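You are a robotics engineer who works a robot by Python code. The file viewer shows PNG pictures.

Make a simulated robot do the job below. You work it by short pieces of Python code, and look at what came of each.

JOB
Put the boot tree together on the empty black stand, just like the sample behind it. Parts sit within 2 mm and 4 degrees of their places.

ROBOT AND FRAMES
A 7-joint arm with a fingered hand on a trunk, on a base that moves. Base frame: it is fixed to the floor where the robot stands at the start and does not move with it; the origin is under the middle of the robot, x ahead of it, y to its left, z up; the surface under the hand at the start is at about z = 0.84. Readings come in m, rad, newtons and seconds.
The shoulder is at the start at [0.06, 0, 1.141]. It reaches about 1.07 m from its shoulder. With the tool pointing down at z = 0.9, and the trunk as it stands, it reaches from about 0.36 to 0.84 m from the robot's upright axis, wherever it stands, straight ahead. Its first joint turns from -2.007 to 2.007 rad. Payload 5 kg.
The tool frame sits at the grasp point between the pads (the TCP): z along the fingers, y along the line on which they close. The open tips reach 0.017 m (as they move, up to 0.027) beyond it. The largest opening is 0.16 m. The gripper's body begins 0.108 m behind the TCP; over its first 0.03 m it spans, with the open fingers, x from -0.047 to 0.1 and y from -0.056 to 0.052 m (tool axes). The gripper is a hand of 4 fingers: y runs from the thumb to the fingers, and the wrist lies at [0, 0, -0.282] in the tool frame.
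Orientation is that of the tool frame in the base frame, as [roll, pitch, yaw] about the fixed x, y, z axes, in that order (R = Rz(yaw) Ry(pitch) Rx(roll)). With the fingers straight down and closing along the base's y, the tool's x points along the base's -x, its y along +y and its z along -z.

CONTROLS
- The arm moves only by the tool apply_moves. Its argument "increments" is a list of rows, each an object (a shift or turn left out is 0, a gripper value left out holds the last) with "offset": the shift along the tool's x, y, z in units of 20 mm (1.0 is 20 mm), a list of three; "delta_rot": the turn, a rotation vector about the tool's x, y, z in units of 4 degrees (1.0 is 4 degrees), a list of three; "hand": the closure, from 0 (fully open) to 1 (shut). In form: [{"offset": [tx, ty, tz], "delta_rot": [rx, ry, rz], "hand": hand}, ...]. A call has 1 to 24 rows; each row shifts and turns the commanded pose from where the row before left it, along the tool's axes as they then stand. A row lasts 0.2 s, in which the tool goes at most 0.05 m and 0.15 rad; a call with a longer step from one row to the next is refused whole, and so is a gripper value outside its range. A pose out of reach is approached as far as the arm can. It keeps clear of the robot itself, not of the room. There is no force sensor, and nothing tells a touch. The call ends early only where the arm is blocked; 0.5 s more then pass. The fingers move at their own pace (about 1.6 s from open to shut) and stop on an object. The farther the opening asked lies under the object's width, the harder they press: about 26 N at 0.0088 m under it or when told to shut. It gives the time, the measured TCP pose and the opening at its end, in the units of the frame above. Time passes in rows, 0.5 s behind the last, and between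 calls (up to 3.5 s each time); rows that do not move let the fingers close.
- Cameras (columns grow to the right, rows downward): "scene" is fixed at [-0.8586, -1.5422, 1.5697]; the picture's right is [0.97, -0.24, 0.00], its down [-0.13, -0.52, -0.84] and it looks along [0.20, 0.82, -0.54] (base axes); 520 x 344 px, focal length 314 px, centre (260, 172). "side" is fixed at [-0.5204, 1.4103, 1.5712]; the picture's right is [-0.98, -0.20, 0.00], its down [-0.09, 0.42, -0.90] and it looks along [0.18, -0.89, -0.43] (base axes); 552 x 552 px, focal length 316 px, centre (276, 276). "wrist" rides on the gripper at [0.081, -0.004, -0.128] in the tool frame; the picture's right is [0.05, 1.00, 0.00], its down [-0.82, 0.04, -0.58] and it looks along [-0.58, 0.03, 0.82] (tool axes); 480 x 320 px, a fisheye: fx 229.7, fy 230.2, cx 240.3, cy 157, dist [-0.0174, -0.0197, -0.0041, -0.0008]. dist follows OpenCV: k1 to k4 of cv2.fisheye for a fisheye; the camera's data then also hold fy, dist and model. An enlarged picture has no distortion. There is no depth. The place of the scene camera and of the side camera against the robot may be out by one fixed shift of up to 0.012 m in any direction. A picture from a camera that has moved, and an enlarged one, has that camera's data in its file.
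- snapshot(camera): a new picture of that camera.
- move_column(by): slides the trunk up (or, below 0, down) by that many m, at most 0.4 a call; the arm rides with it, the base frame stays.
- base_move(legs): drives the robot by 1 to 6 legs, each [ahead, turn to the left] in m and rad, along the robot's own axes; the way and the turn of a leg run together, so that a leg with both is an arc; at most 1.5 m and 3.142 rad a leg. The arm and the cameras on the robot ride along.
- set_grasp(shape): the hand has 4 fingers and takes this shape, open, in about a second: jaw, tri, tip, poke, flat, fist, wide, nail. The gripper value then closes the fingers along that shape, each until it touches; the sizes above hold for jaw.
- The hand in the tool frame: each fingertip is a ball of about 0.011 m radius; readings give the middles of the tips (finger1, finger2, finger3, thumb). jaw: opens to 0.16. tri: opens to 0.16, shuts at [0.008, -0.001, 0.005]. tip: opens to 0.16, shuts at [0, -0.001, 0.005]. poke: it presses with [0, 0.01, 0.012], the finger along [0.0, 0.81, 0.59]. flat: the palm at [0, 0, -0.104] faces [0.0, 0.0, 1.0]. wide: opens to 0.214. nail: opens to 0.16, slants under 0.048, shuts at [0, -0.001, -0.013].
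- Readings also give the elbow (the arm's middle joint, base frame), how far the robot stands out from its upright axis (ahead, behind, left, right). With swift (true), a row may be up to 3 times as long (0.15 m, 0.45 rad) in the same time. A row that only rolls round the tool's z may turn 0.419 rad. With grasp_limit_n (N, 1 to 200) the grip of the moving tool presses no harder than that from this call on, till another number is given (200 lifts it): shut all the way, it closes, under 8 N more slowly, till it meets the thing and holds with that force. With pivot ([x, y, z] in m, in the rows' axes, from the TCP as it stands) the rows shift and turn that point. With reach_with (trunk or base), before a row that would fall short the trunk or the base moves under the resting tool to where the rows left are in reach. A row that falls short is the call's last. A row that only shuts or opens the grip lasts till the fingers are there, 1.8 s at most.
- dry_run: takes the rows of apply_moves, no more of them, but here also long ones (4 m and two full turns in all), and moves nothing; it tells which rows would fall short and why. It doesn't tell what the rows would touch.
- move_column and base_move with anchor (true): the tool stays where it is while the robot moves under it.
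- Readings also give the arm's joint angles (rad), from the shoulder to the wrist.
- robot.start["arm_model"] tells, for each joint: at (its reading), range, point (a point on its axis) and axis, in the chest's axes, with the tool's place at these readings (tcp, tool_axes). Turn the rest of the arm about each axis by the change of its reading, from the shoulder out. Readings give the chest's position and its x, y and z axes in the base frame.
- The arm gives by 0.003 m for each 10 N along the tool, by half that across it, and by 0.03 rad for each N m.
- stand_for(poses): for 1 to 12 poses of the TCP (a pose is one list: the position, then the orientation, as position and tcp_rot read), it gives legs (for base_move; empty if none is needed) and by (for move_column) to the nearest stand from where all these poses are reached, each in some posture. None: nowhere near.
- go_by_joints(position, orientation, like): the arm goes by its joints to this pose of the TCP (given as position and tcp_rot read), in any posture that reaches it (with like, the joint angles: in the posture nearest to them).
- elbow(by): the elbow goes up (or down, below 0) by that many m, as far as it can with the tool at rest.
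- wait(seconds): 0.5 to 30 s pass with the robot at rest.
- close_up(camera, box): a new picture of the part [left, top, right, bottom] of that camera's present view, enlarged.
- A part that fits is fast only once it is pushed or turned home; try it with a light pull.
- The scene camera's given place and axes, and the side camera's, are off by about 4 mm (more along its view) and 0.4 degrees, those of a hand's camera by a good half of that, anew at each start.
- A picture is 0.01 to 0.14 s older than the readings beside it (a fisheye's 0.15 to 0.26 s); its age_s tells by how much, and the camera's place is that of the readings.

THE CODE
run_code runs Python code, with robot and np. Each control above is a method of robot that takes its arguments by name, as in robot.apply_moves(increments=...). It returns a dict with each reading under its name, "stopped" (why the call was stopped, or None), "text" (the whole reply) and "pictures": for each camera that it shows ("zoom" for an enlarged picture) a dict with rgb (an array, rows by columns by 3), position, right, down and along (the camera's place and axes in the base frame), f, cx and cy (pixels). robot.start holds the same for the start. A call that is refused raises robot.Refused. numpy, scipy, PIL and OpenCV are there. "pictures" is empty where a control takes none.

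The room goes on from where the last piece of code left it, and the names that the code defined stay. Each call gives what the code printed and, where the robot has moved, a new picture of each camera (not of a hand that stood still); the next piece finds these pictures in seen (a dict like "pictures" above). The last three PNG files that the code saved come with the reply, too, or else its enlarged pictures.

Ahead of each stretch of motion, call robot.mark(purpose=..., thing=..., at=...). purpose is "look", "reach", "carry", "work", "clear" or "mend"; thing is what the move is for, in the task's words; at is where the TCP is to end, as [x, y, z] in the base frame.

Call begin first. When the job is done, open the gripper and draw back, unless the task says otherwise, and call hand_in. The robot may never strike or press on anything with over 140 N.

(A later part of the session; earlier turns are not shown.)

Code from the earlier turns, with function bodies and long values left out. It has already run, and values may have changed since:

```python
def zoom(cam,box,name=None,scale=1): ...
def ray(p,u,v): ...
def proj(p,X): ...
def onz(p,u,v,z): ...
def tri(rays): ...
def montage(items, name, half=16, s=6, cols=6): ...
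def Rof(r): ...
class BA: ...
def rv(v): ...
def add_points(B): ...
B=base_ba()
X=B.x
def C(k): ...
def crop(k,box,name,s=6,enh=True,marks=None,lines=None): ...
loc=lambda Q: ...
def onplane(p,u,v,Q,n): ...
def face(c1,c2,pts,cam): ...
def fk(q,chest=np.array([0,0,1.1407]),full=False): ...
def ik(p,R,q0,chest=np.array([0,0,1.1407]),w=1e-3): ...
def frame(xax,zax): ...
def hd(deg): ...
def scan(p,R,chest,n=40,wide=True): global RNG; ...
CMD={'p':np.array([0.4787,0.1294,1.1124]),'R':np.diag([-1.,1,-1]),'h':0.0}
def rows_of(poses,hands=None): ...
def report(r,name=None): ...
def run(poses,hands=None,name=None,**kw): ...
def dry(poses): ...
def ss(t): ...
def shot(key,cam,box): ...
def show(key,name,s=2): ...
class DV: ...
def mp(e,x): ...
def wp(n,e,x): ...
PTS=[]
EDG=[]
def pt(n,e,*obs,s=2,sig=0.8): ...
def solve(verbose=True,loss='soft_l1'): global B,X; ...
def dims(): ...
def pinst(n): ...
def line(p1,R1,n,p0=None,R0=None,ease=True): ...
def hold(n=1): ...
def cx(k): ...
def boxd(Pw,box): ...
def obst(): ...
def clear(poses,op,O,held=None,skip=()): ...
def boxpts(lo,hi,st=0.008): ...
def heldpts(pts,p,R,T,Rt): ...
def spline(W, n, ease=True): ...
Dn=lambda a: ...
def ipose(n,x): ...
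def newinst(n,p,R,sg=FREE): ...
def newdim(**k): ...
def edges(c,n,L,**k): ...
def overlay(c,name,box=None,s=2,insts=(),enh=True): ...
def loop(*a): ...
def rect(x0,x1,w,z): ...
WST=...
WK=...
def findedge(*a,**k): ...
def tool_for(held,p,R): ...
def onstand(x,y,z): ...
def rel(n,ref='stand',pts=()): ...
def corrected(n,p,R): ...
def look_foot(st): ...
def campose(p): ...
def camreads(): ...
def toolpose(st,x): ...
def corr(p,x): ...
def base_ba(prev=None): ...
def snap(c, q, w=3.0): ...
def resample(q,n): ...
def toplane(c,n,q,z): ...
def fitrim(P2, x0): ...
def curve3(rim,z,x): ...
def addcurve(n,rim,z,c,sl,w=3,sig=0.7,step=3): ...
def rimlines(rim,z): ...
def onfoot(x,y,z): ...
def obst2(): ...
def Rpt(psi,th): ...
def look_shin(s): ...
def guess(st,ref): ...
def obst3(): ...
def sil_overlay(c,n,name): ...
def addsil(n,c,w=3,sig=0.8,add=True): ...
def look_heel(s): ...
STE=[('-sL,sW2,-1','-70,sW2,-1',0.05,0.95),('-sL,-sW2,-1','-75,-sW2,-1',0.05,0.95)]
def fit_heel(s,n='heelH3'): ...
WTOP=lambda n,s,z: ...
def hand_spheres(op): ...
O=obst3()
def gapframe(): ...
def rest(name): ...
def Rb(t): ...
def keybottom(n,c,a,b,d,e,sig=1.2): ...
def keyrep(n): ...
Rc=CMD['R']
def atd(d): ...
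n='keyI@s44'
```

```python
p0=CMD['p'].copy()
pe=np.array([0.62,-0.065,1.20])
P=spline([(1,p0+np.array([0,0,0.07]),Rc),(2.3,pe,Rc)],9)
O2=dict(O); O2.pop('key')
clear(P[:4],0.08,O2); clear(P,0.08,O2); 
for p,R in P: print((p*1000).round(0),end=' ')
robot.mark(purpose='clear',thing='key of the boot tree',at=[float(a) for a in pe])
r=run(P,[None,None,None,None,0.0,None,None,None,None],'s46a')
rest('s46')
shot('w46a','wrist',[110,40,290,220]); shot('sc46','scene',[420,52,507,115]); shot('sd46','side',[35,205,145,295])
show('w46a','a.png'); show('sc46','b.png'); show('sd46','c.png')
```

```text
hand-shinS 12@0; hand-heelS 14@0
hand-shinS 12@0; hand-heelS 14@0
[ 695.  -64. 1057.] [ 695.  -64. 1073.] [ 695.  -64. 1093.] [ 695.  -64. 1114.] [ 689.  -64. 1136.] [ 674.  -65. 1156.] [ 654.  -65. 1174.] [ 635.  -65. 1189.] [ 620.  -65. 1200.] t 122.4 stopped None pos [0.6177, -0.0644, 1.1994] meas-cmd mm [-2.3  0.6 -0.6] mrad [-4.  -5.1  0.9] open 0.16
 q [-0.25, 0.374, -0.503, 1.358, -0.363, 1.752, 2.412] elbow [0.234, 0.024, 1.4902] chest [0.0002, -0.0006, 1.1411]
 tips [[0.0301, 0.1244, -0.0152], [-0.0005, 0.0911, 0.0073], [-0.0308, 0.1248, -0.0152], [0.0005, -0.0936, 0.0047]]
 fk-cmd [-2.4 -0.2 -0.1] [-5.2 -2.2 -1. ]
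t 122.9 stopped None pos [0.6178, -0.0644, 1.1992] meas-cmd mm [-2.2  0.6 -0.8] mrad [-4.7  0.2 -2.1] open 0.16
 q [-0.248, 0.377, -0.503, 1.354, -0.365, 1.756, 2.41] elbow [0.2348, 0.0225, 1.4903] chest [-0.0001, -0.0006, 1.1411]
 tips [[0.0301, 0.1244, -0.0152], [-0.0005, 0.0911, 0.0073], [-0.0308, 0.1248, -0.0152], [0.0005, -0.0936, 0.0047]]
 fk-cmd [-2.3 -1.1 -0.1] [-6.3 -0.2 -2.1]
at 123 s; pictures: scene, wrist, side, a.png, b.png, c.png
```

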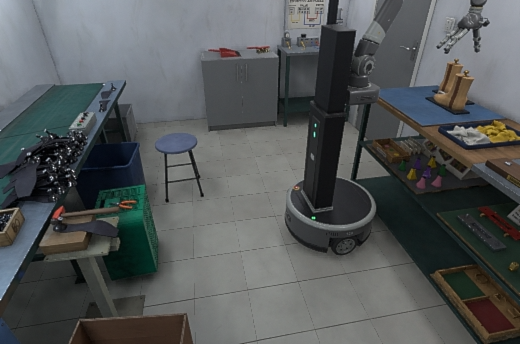

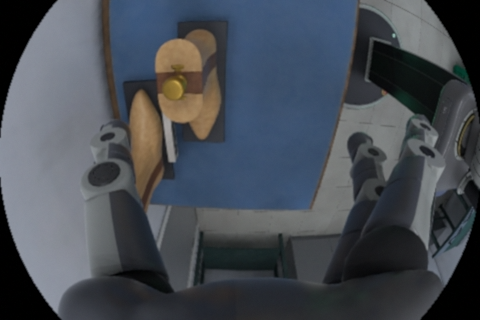

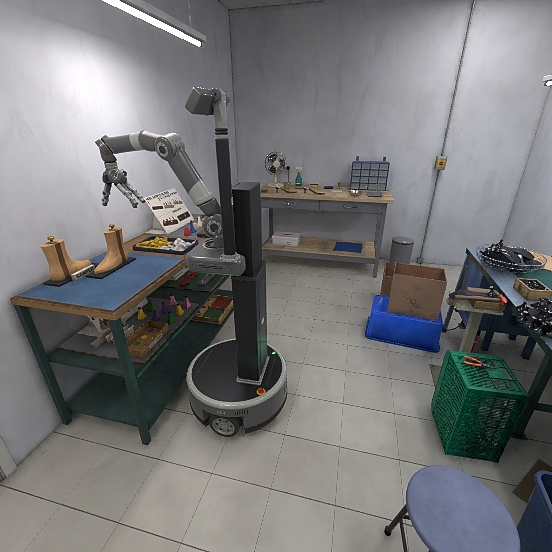

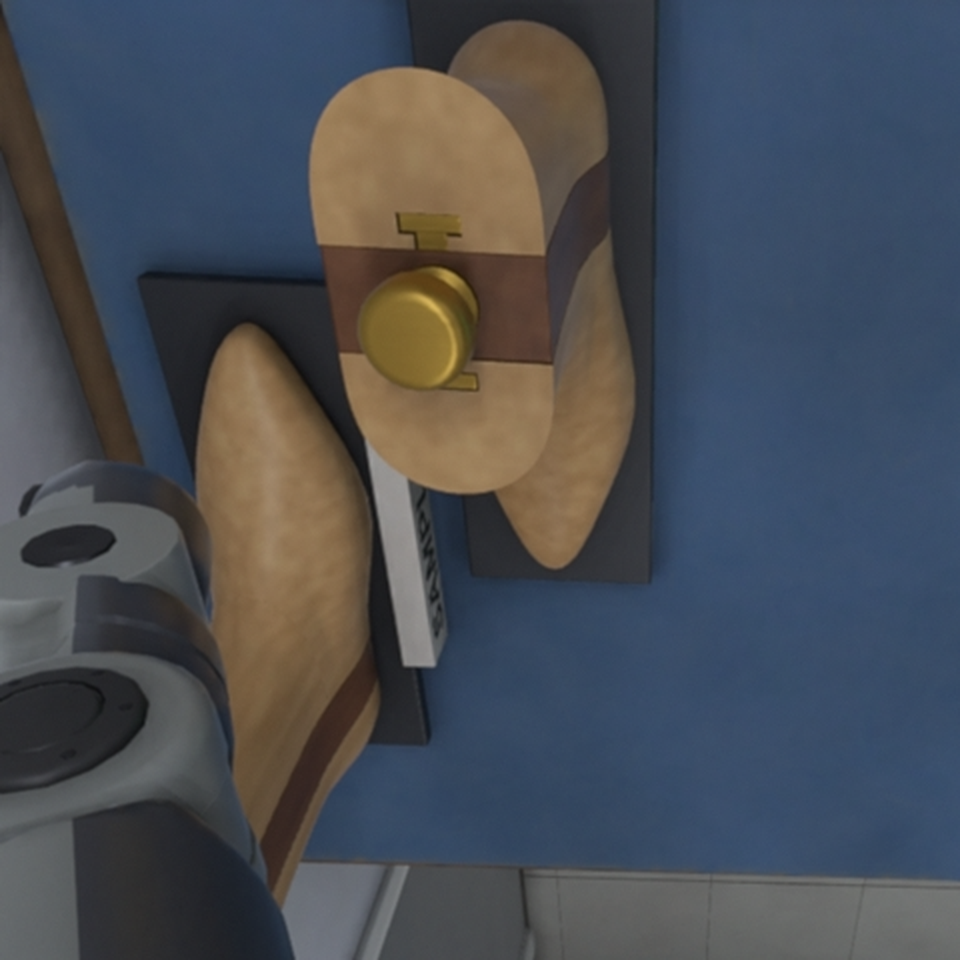

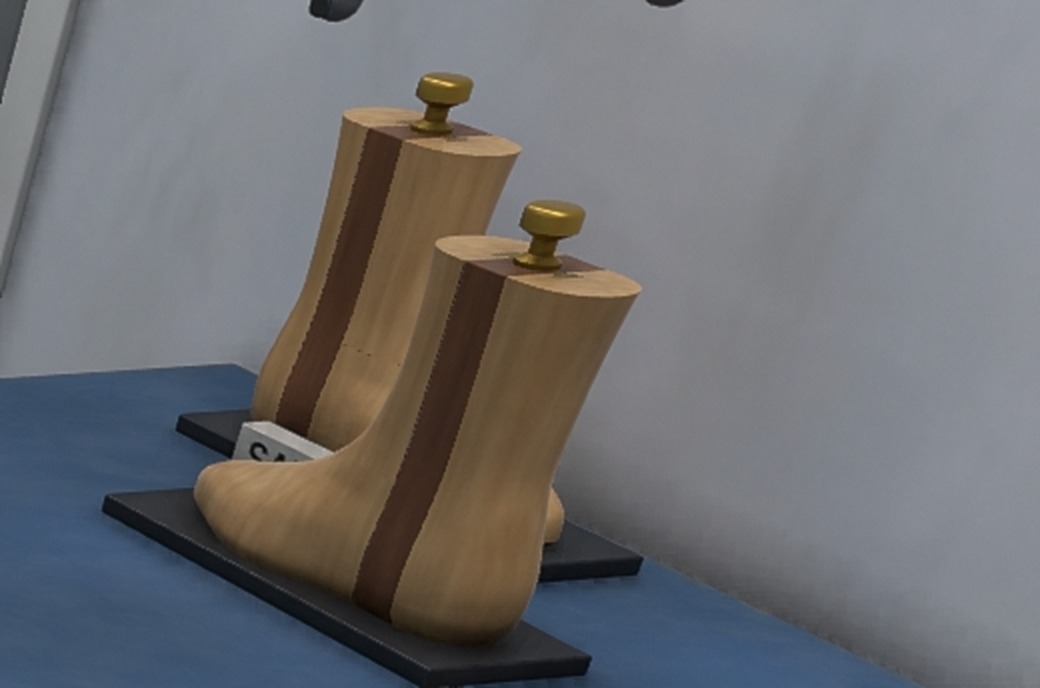

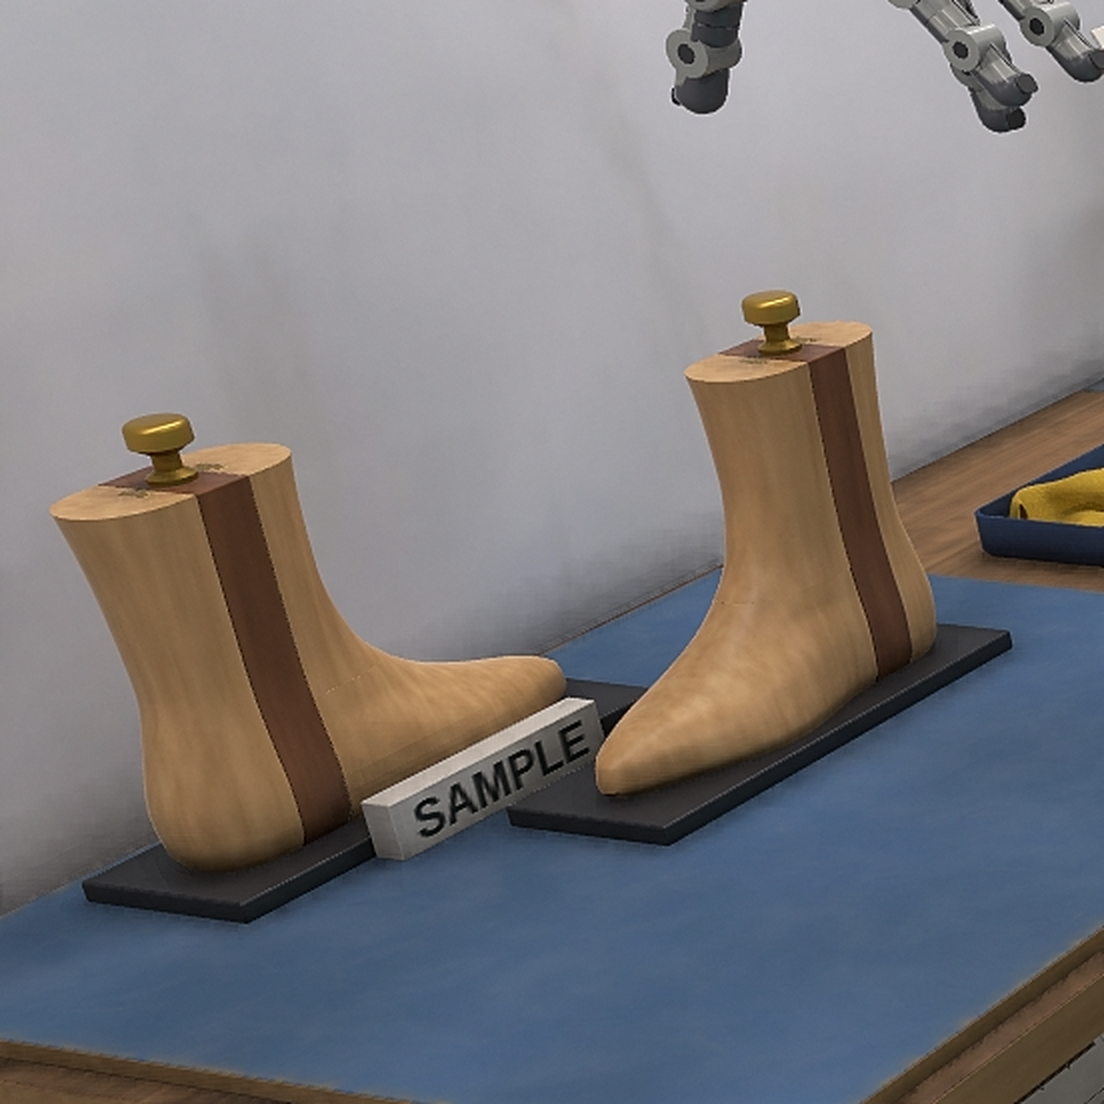

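```python
shot('w46b','wrist',[145,10,245,150]); shot('sd46b','side',[82,222,142,282]); shot('sc46b','scene',[422,66,492,113])
pG,RG=gapframe(); ps,Rs=ipose('stand',X)
newinst('keyS',pG-np.array([0,0,0.19]),Rs,[0.02,0.02,0.02,0.003,0.003,0.003])
I=[('keyS',WK[:12]),('stand',WST)]
overlay('w46b','a.png',insts=I); overlay('sd46b','b.png',insts=I); overlay('sc46b','c.png',insts=I)
print(STE)
```

```text
[('-sL,sW2,-1', '-70,sW2,-1', 0.05, 0.95), ('-sL,-sW2,-1', '-75,-sW2,-1', 0.05, 0.95)]
at 123 s; pictures: a.png, b.png, c.png
```

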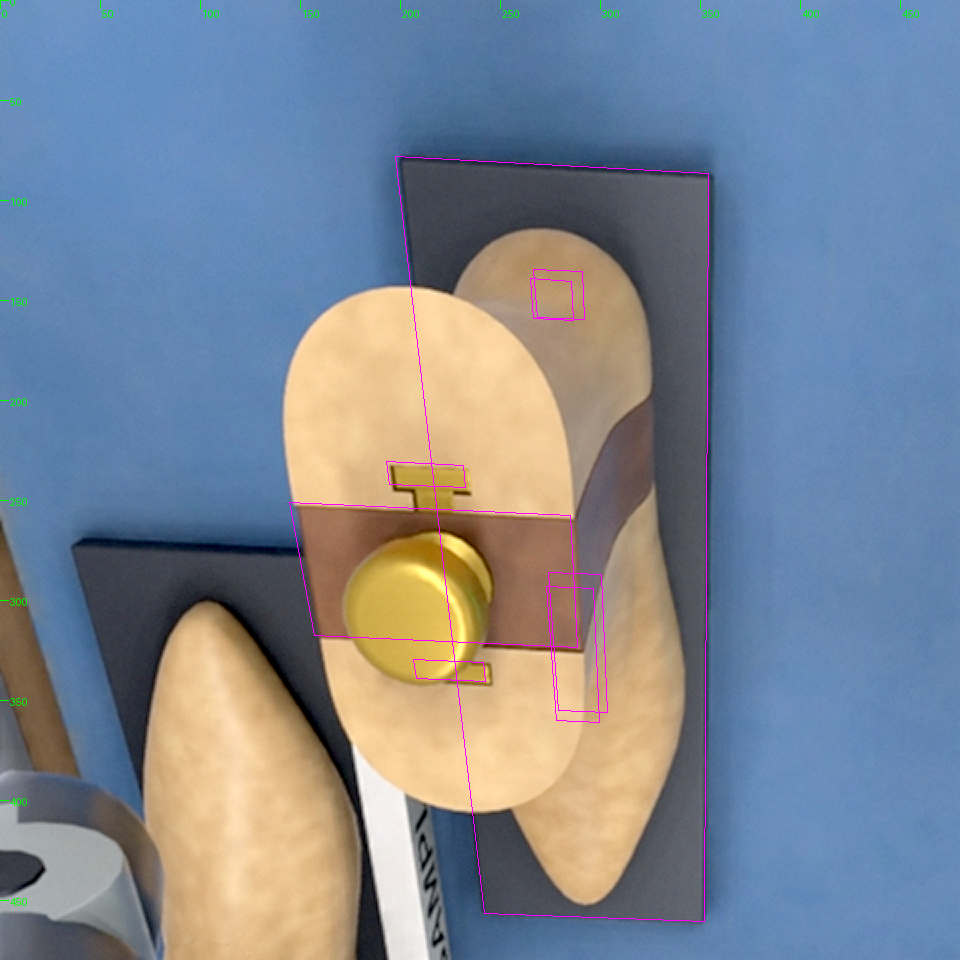

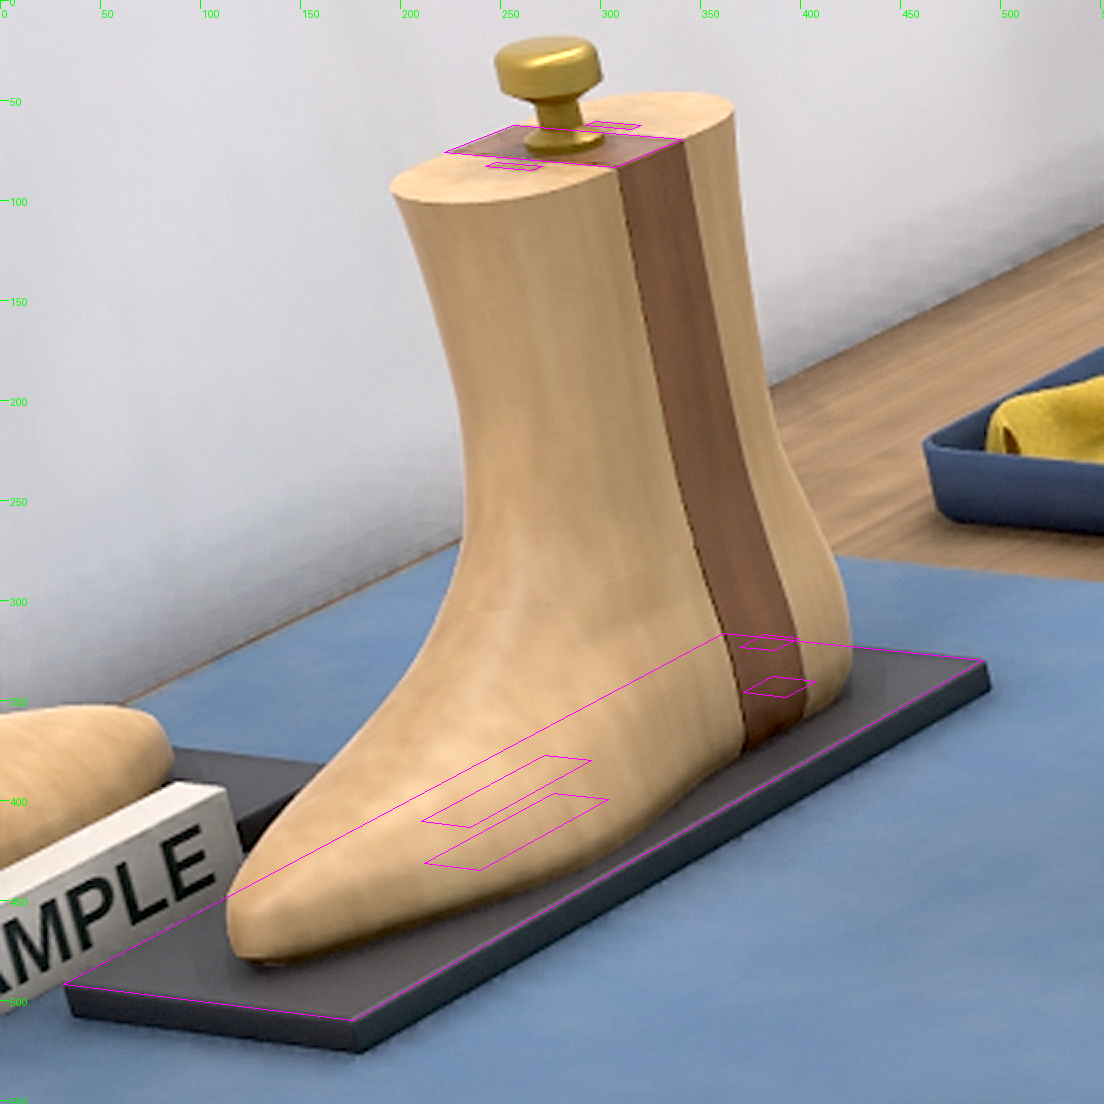

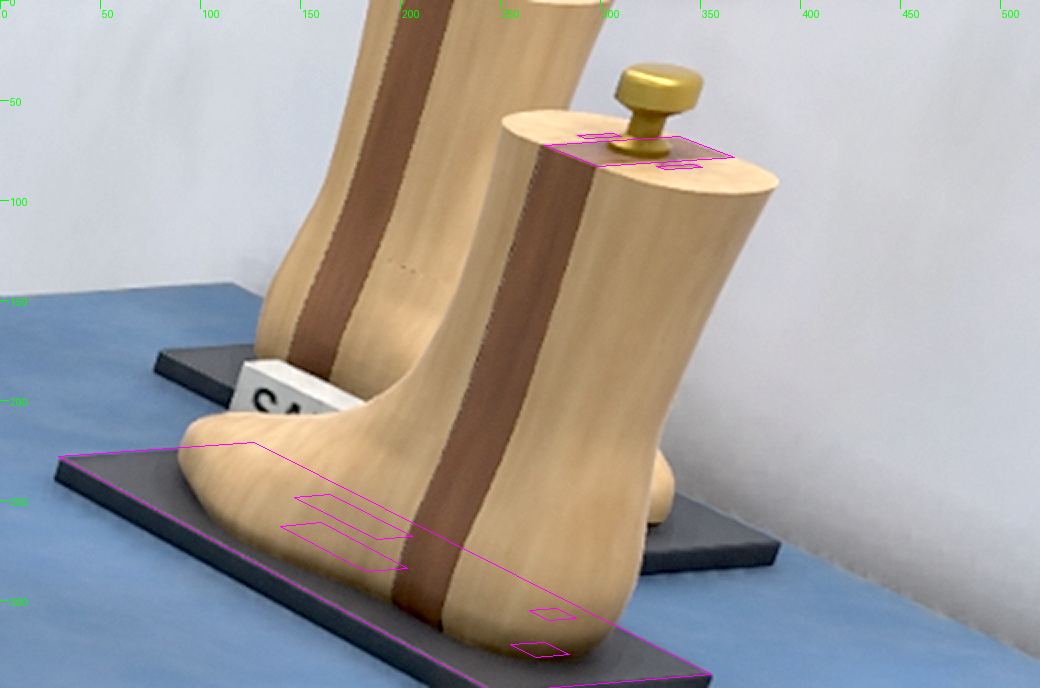

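```python
for e,u,v in [('-kt,-sw,H',296,505),('-kt,sw,H',576,518),('kt,sw,H',583,651),('kt,-sw,H',321,638)]: pt('keyS',e,('w46b',u,v),sig=1.0)
for e,u,v in [('-sL,-sW2,0',399,159),('-sL,sW2,0',709,176),('sL,sW2,0',705,920),('sL,-sW2,0',485,913)]: pt('stand',e,('w46b',u,v),sig=1.2)
pt('keyS','kt,sw,H',('sd46b',618,167),('sc46b',545,146),sig=1.0); pt('keyS','-kt,sw,H',('sd46b',684,141),('sc46b',597,167),sig=1.0); pt('keyS','kt,-sw,H',('sd46b',446,152),sig=1.0); pt('keyS','-kt,-sw,H',('sc46b',733,157),sig=1.0)
solve(verbose=False)
for m in ['keyS','footS','shinS','heelS']: rel(m,'stand')
rel('keyS','stand',['0,0,H','0,0,95'])
print('sample key x',X['D kx'],B.sd['D kx'])
print([ (p[0],p[1],p[2]) for p in PTS if 'kx' in p[1]])
print([ (e[0],e[1],e[2],e[3]) for e in EDG if 'kx' in e[1]])
```

```text
keyS in stand mm [-65.41  -0.2    0.18] deg [-0.26 -0.14 -0.04] []
footS in stand mm [-50.75  -0.66   0.12] deg [-0.   -0.08  0.66] []
shinS in stand mm [-51.05  -0.77  70.18] deg [-0.03 -0.09  0.93] []
heelS in stand mm [-80.48   0.26   0.35] deg [-0.13 -0.11  0.16] []
keyS in stand mm [-65.41  -0.2    0.18] deg [-0.26 -0.14 -0.04] [array([-65.88,   0.64, 190.07]), array([-65.65,   0.22,  95.17])]
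sample key x [-64.594] [0.274]
[('sastand', 'kx-kt,-sw,H', 'si2'), ('sastand', 'kx-kt,-sw,H', 'sc2'), ('sastand', 'kx+kt,-sw,H', 'si2'), ('sastand', 'kx+kt,-sw,H', 'sc2')]
[('sastand', 'kx+kt,-32.3,12', 'kx+kt,-32.3,32', 'w2'), ('sastand', 'kx-kt,-32.3,12', 'kx-kt,-32.3,32', 'w2'), ('sastand', 'kx+kt,-26,80', 'kx+kt,-26.5,120', 'w2'), ('sastand', 'kx-kt,-26,80', 'kx-kt,-26.5,120', 'w2'), ('sastand', 'kx+kt,-sw,H', 'kx+kt,sw,H', 'si2'), ('sastand', 'kx-kt,-sw,H', 'kx-kt,sw,H', 'si2'), ('sastand', 'kx+kt,-sw,H', 'kx+kt,sw,H', 'sc2'), ('sastand', 'kx-kt,-sw,H', 'kx-kt,sw,H', 'sc2')]
at 123 s; pictures: none, as the robot has not moved
```

Request:
hand_in()

```text
Handed in.
```

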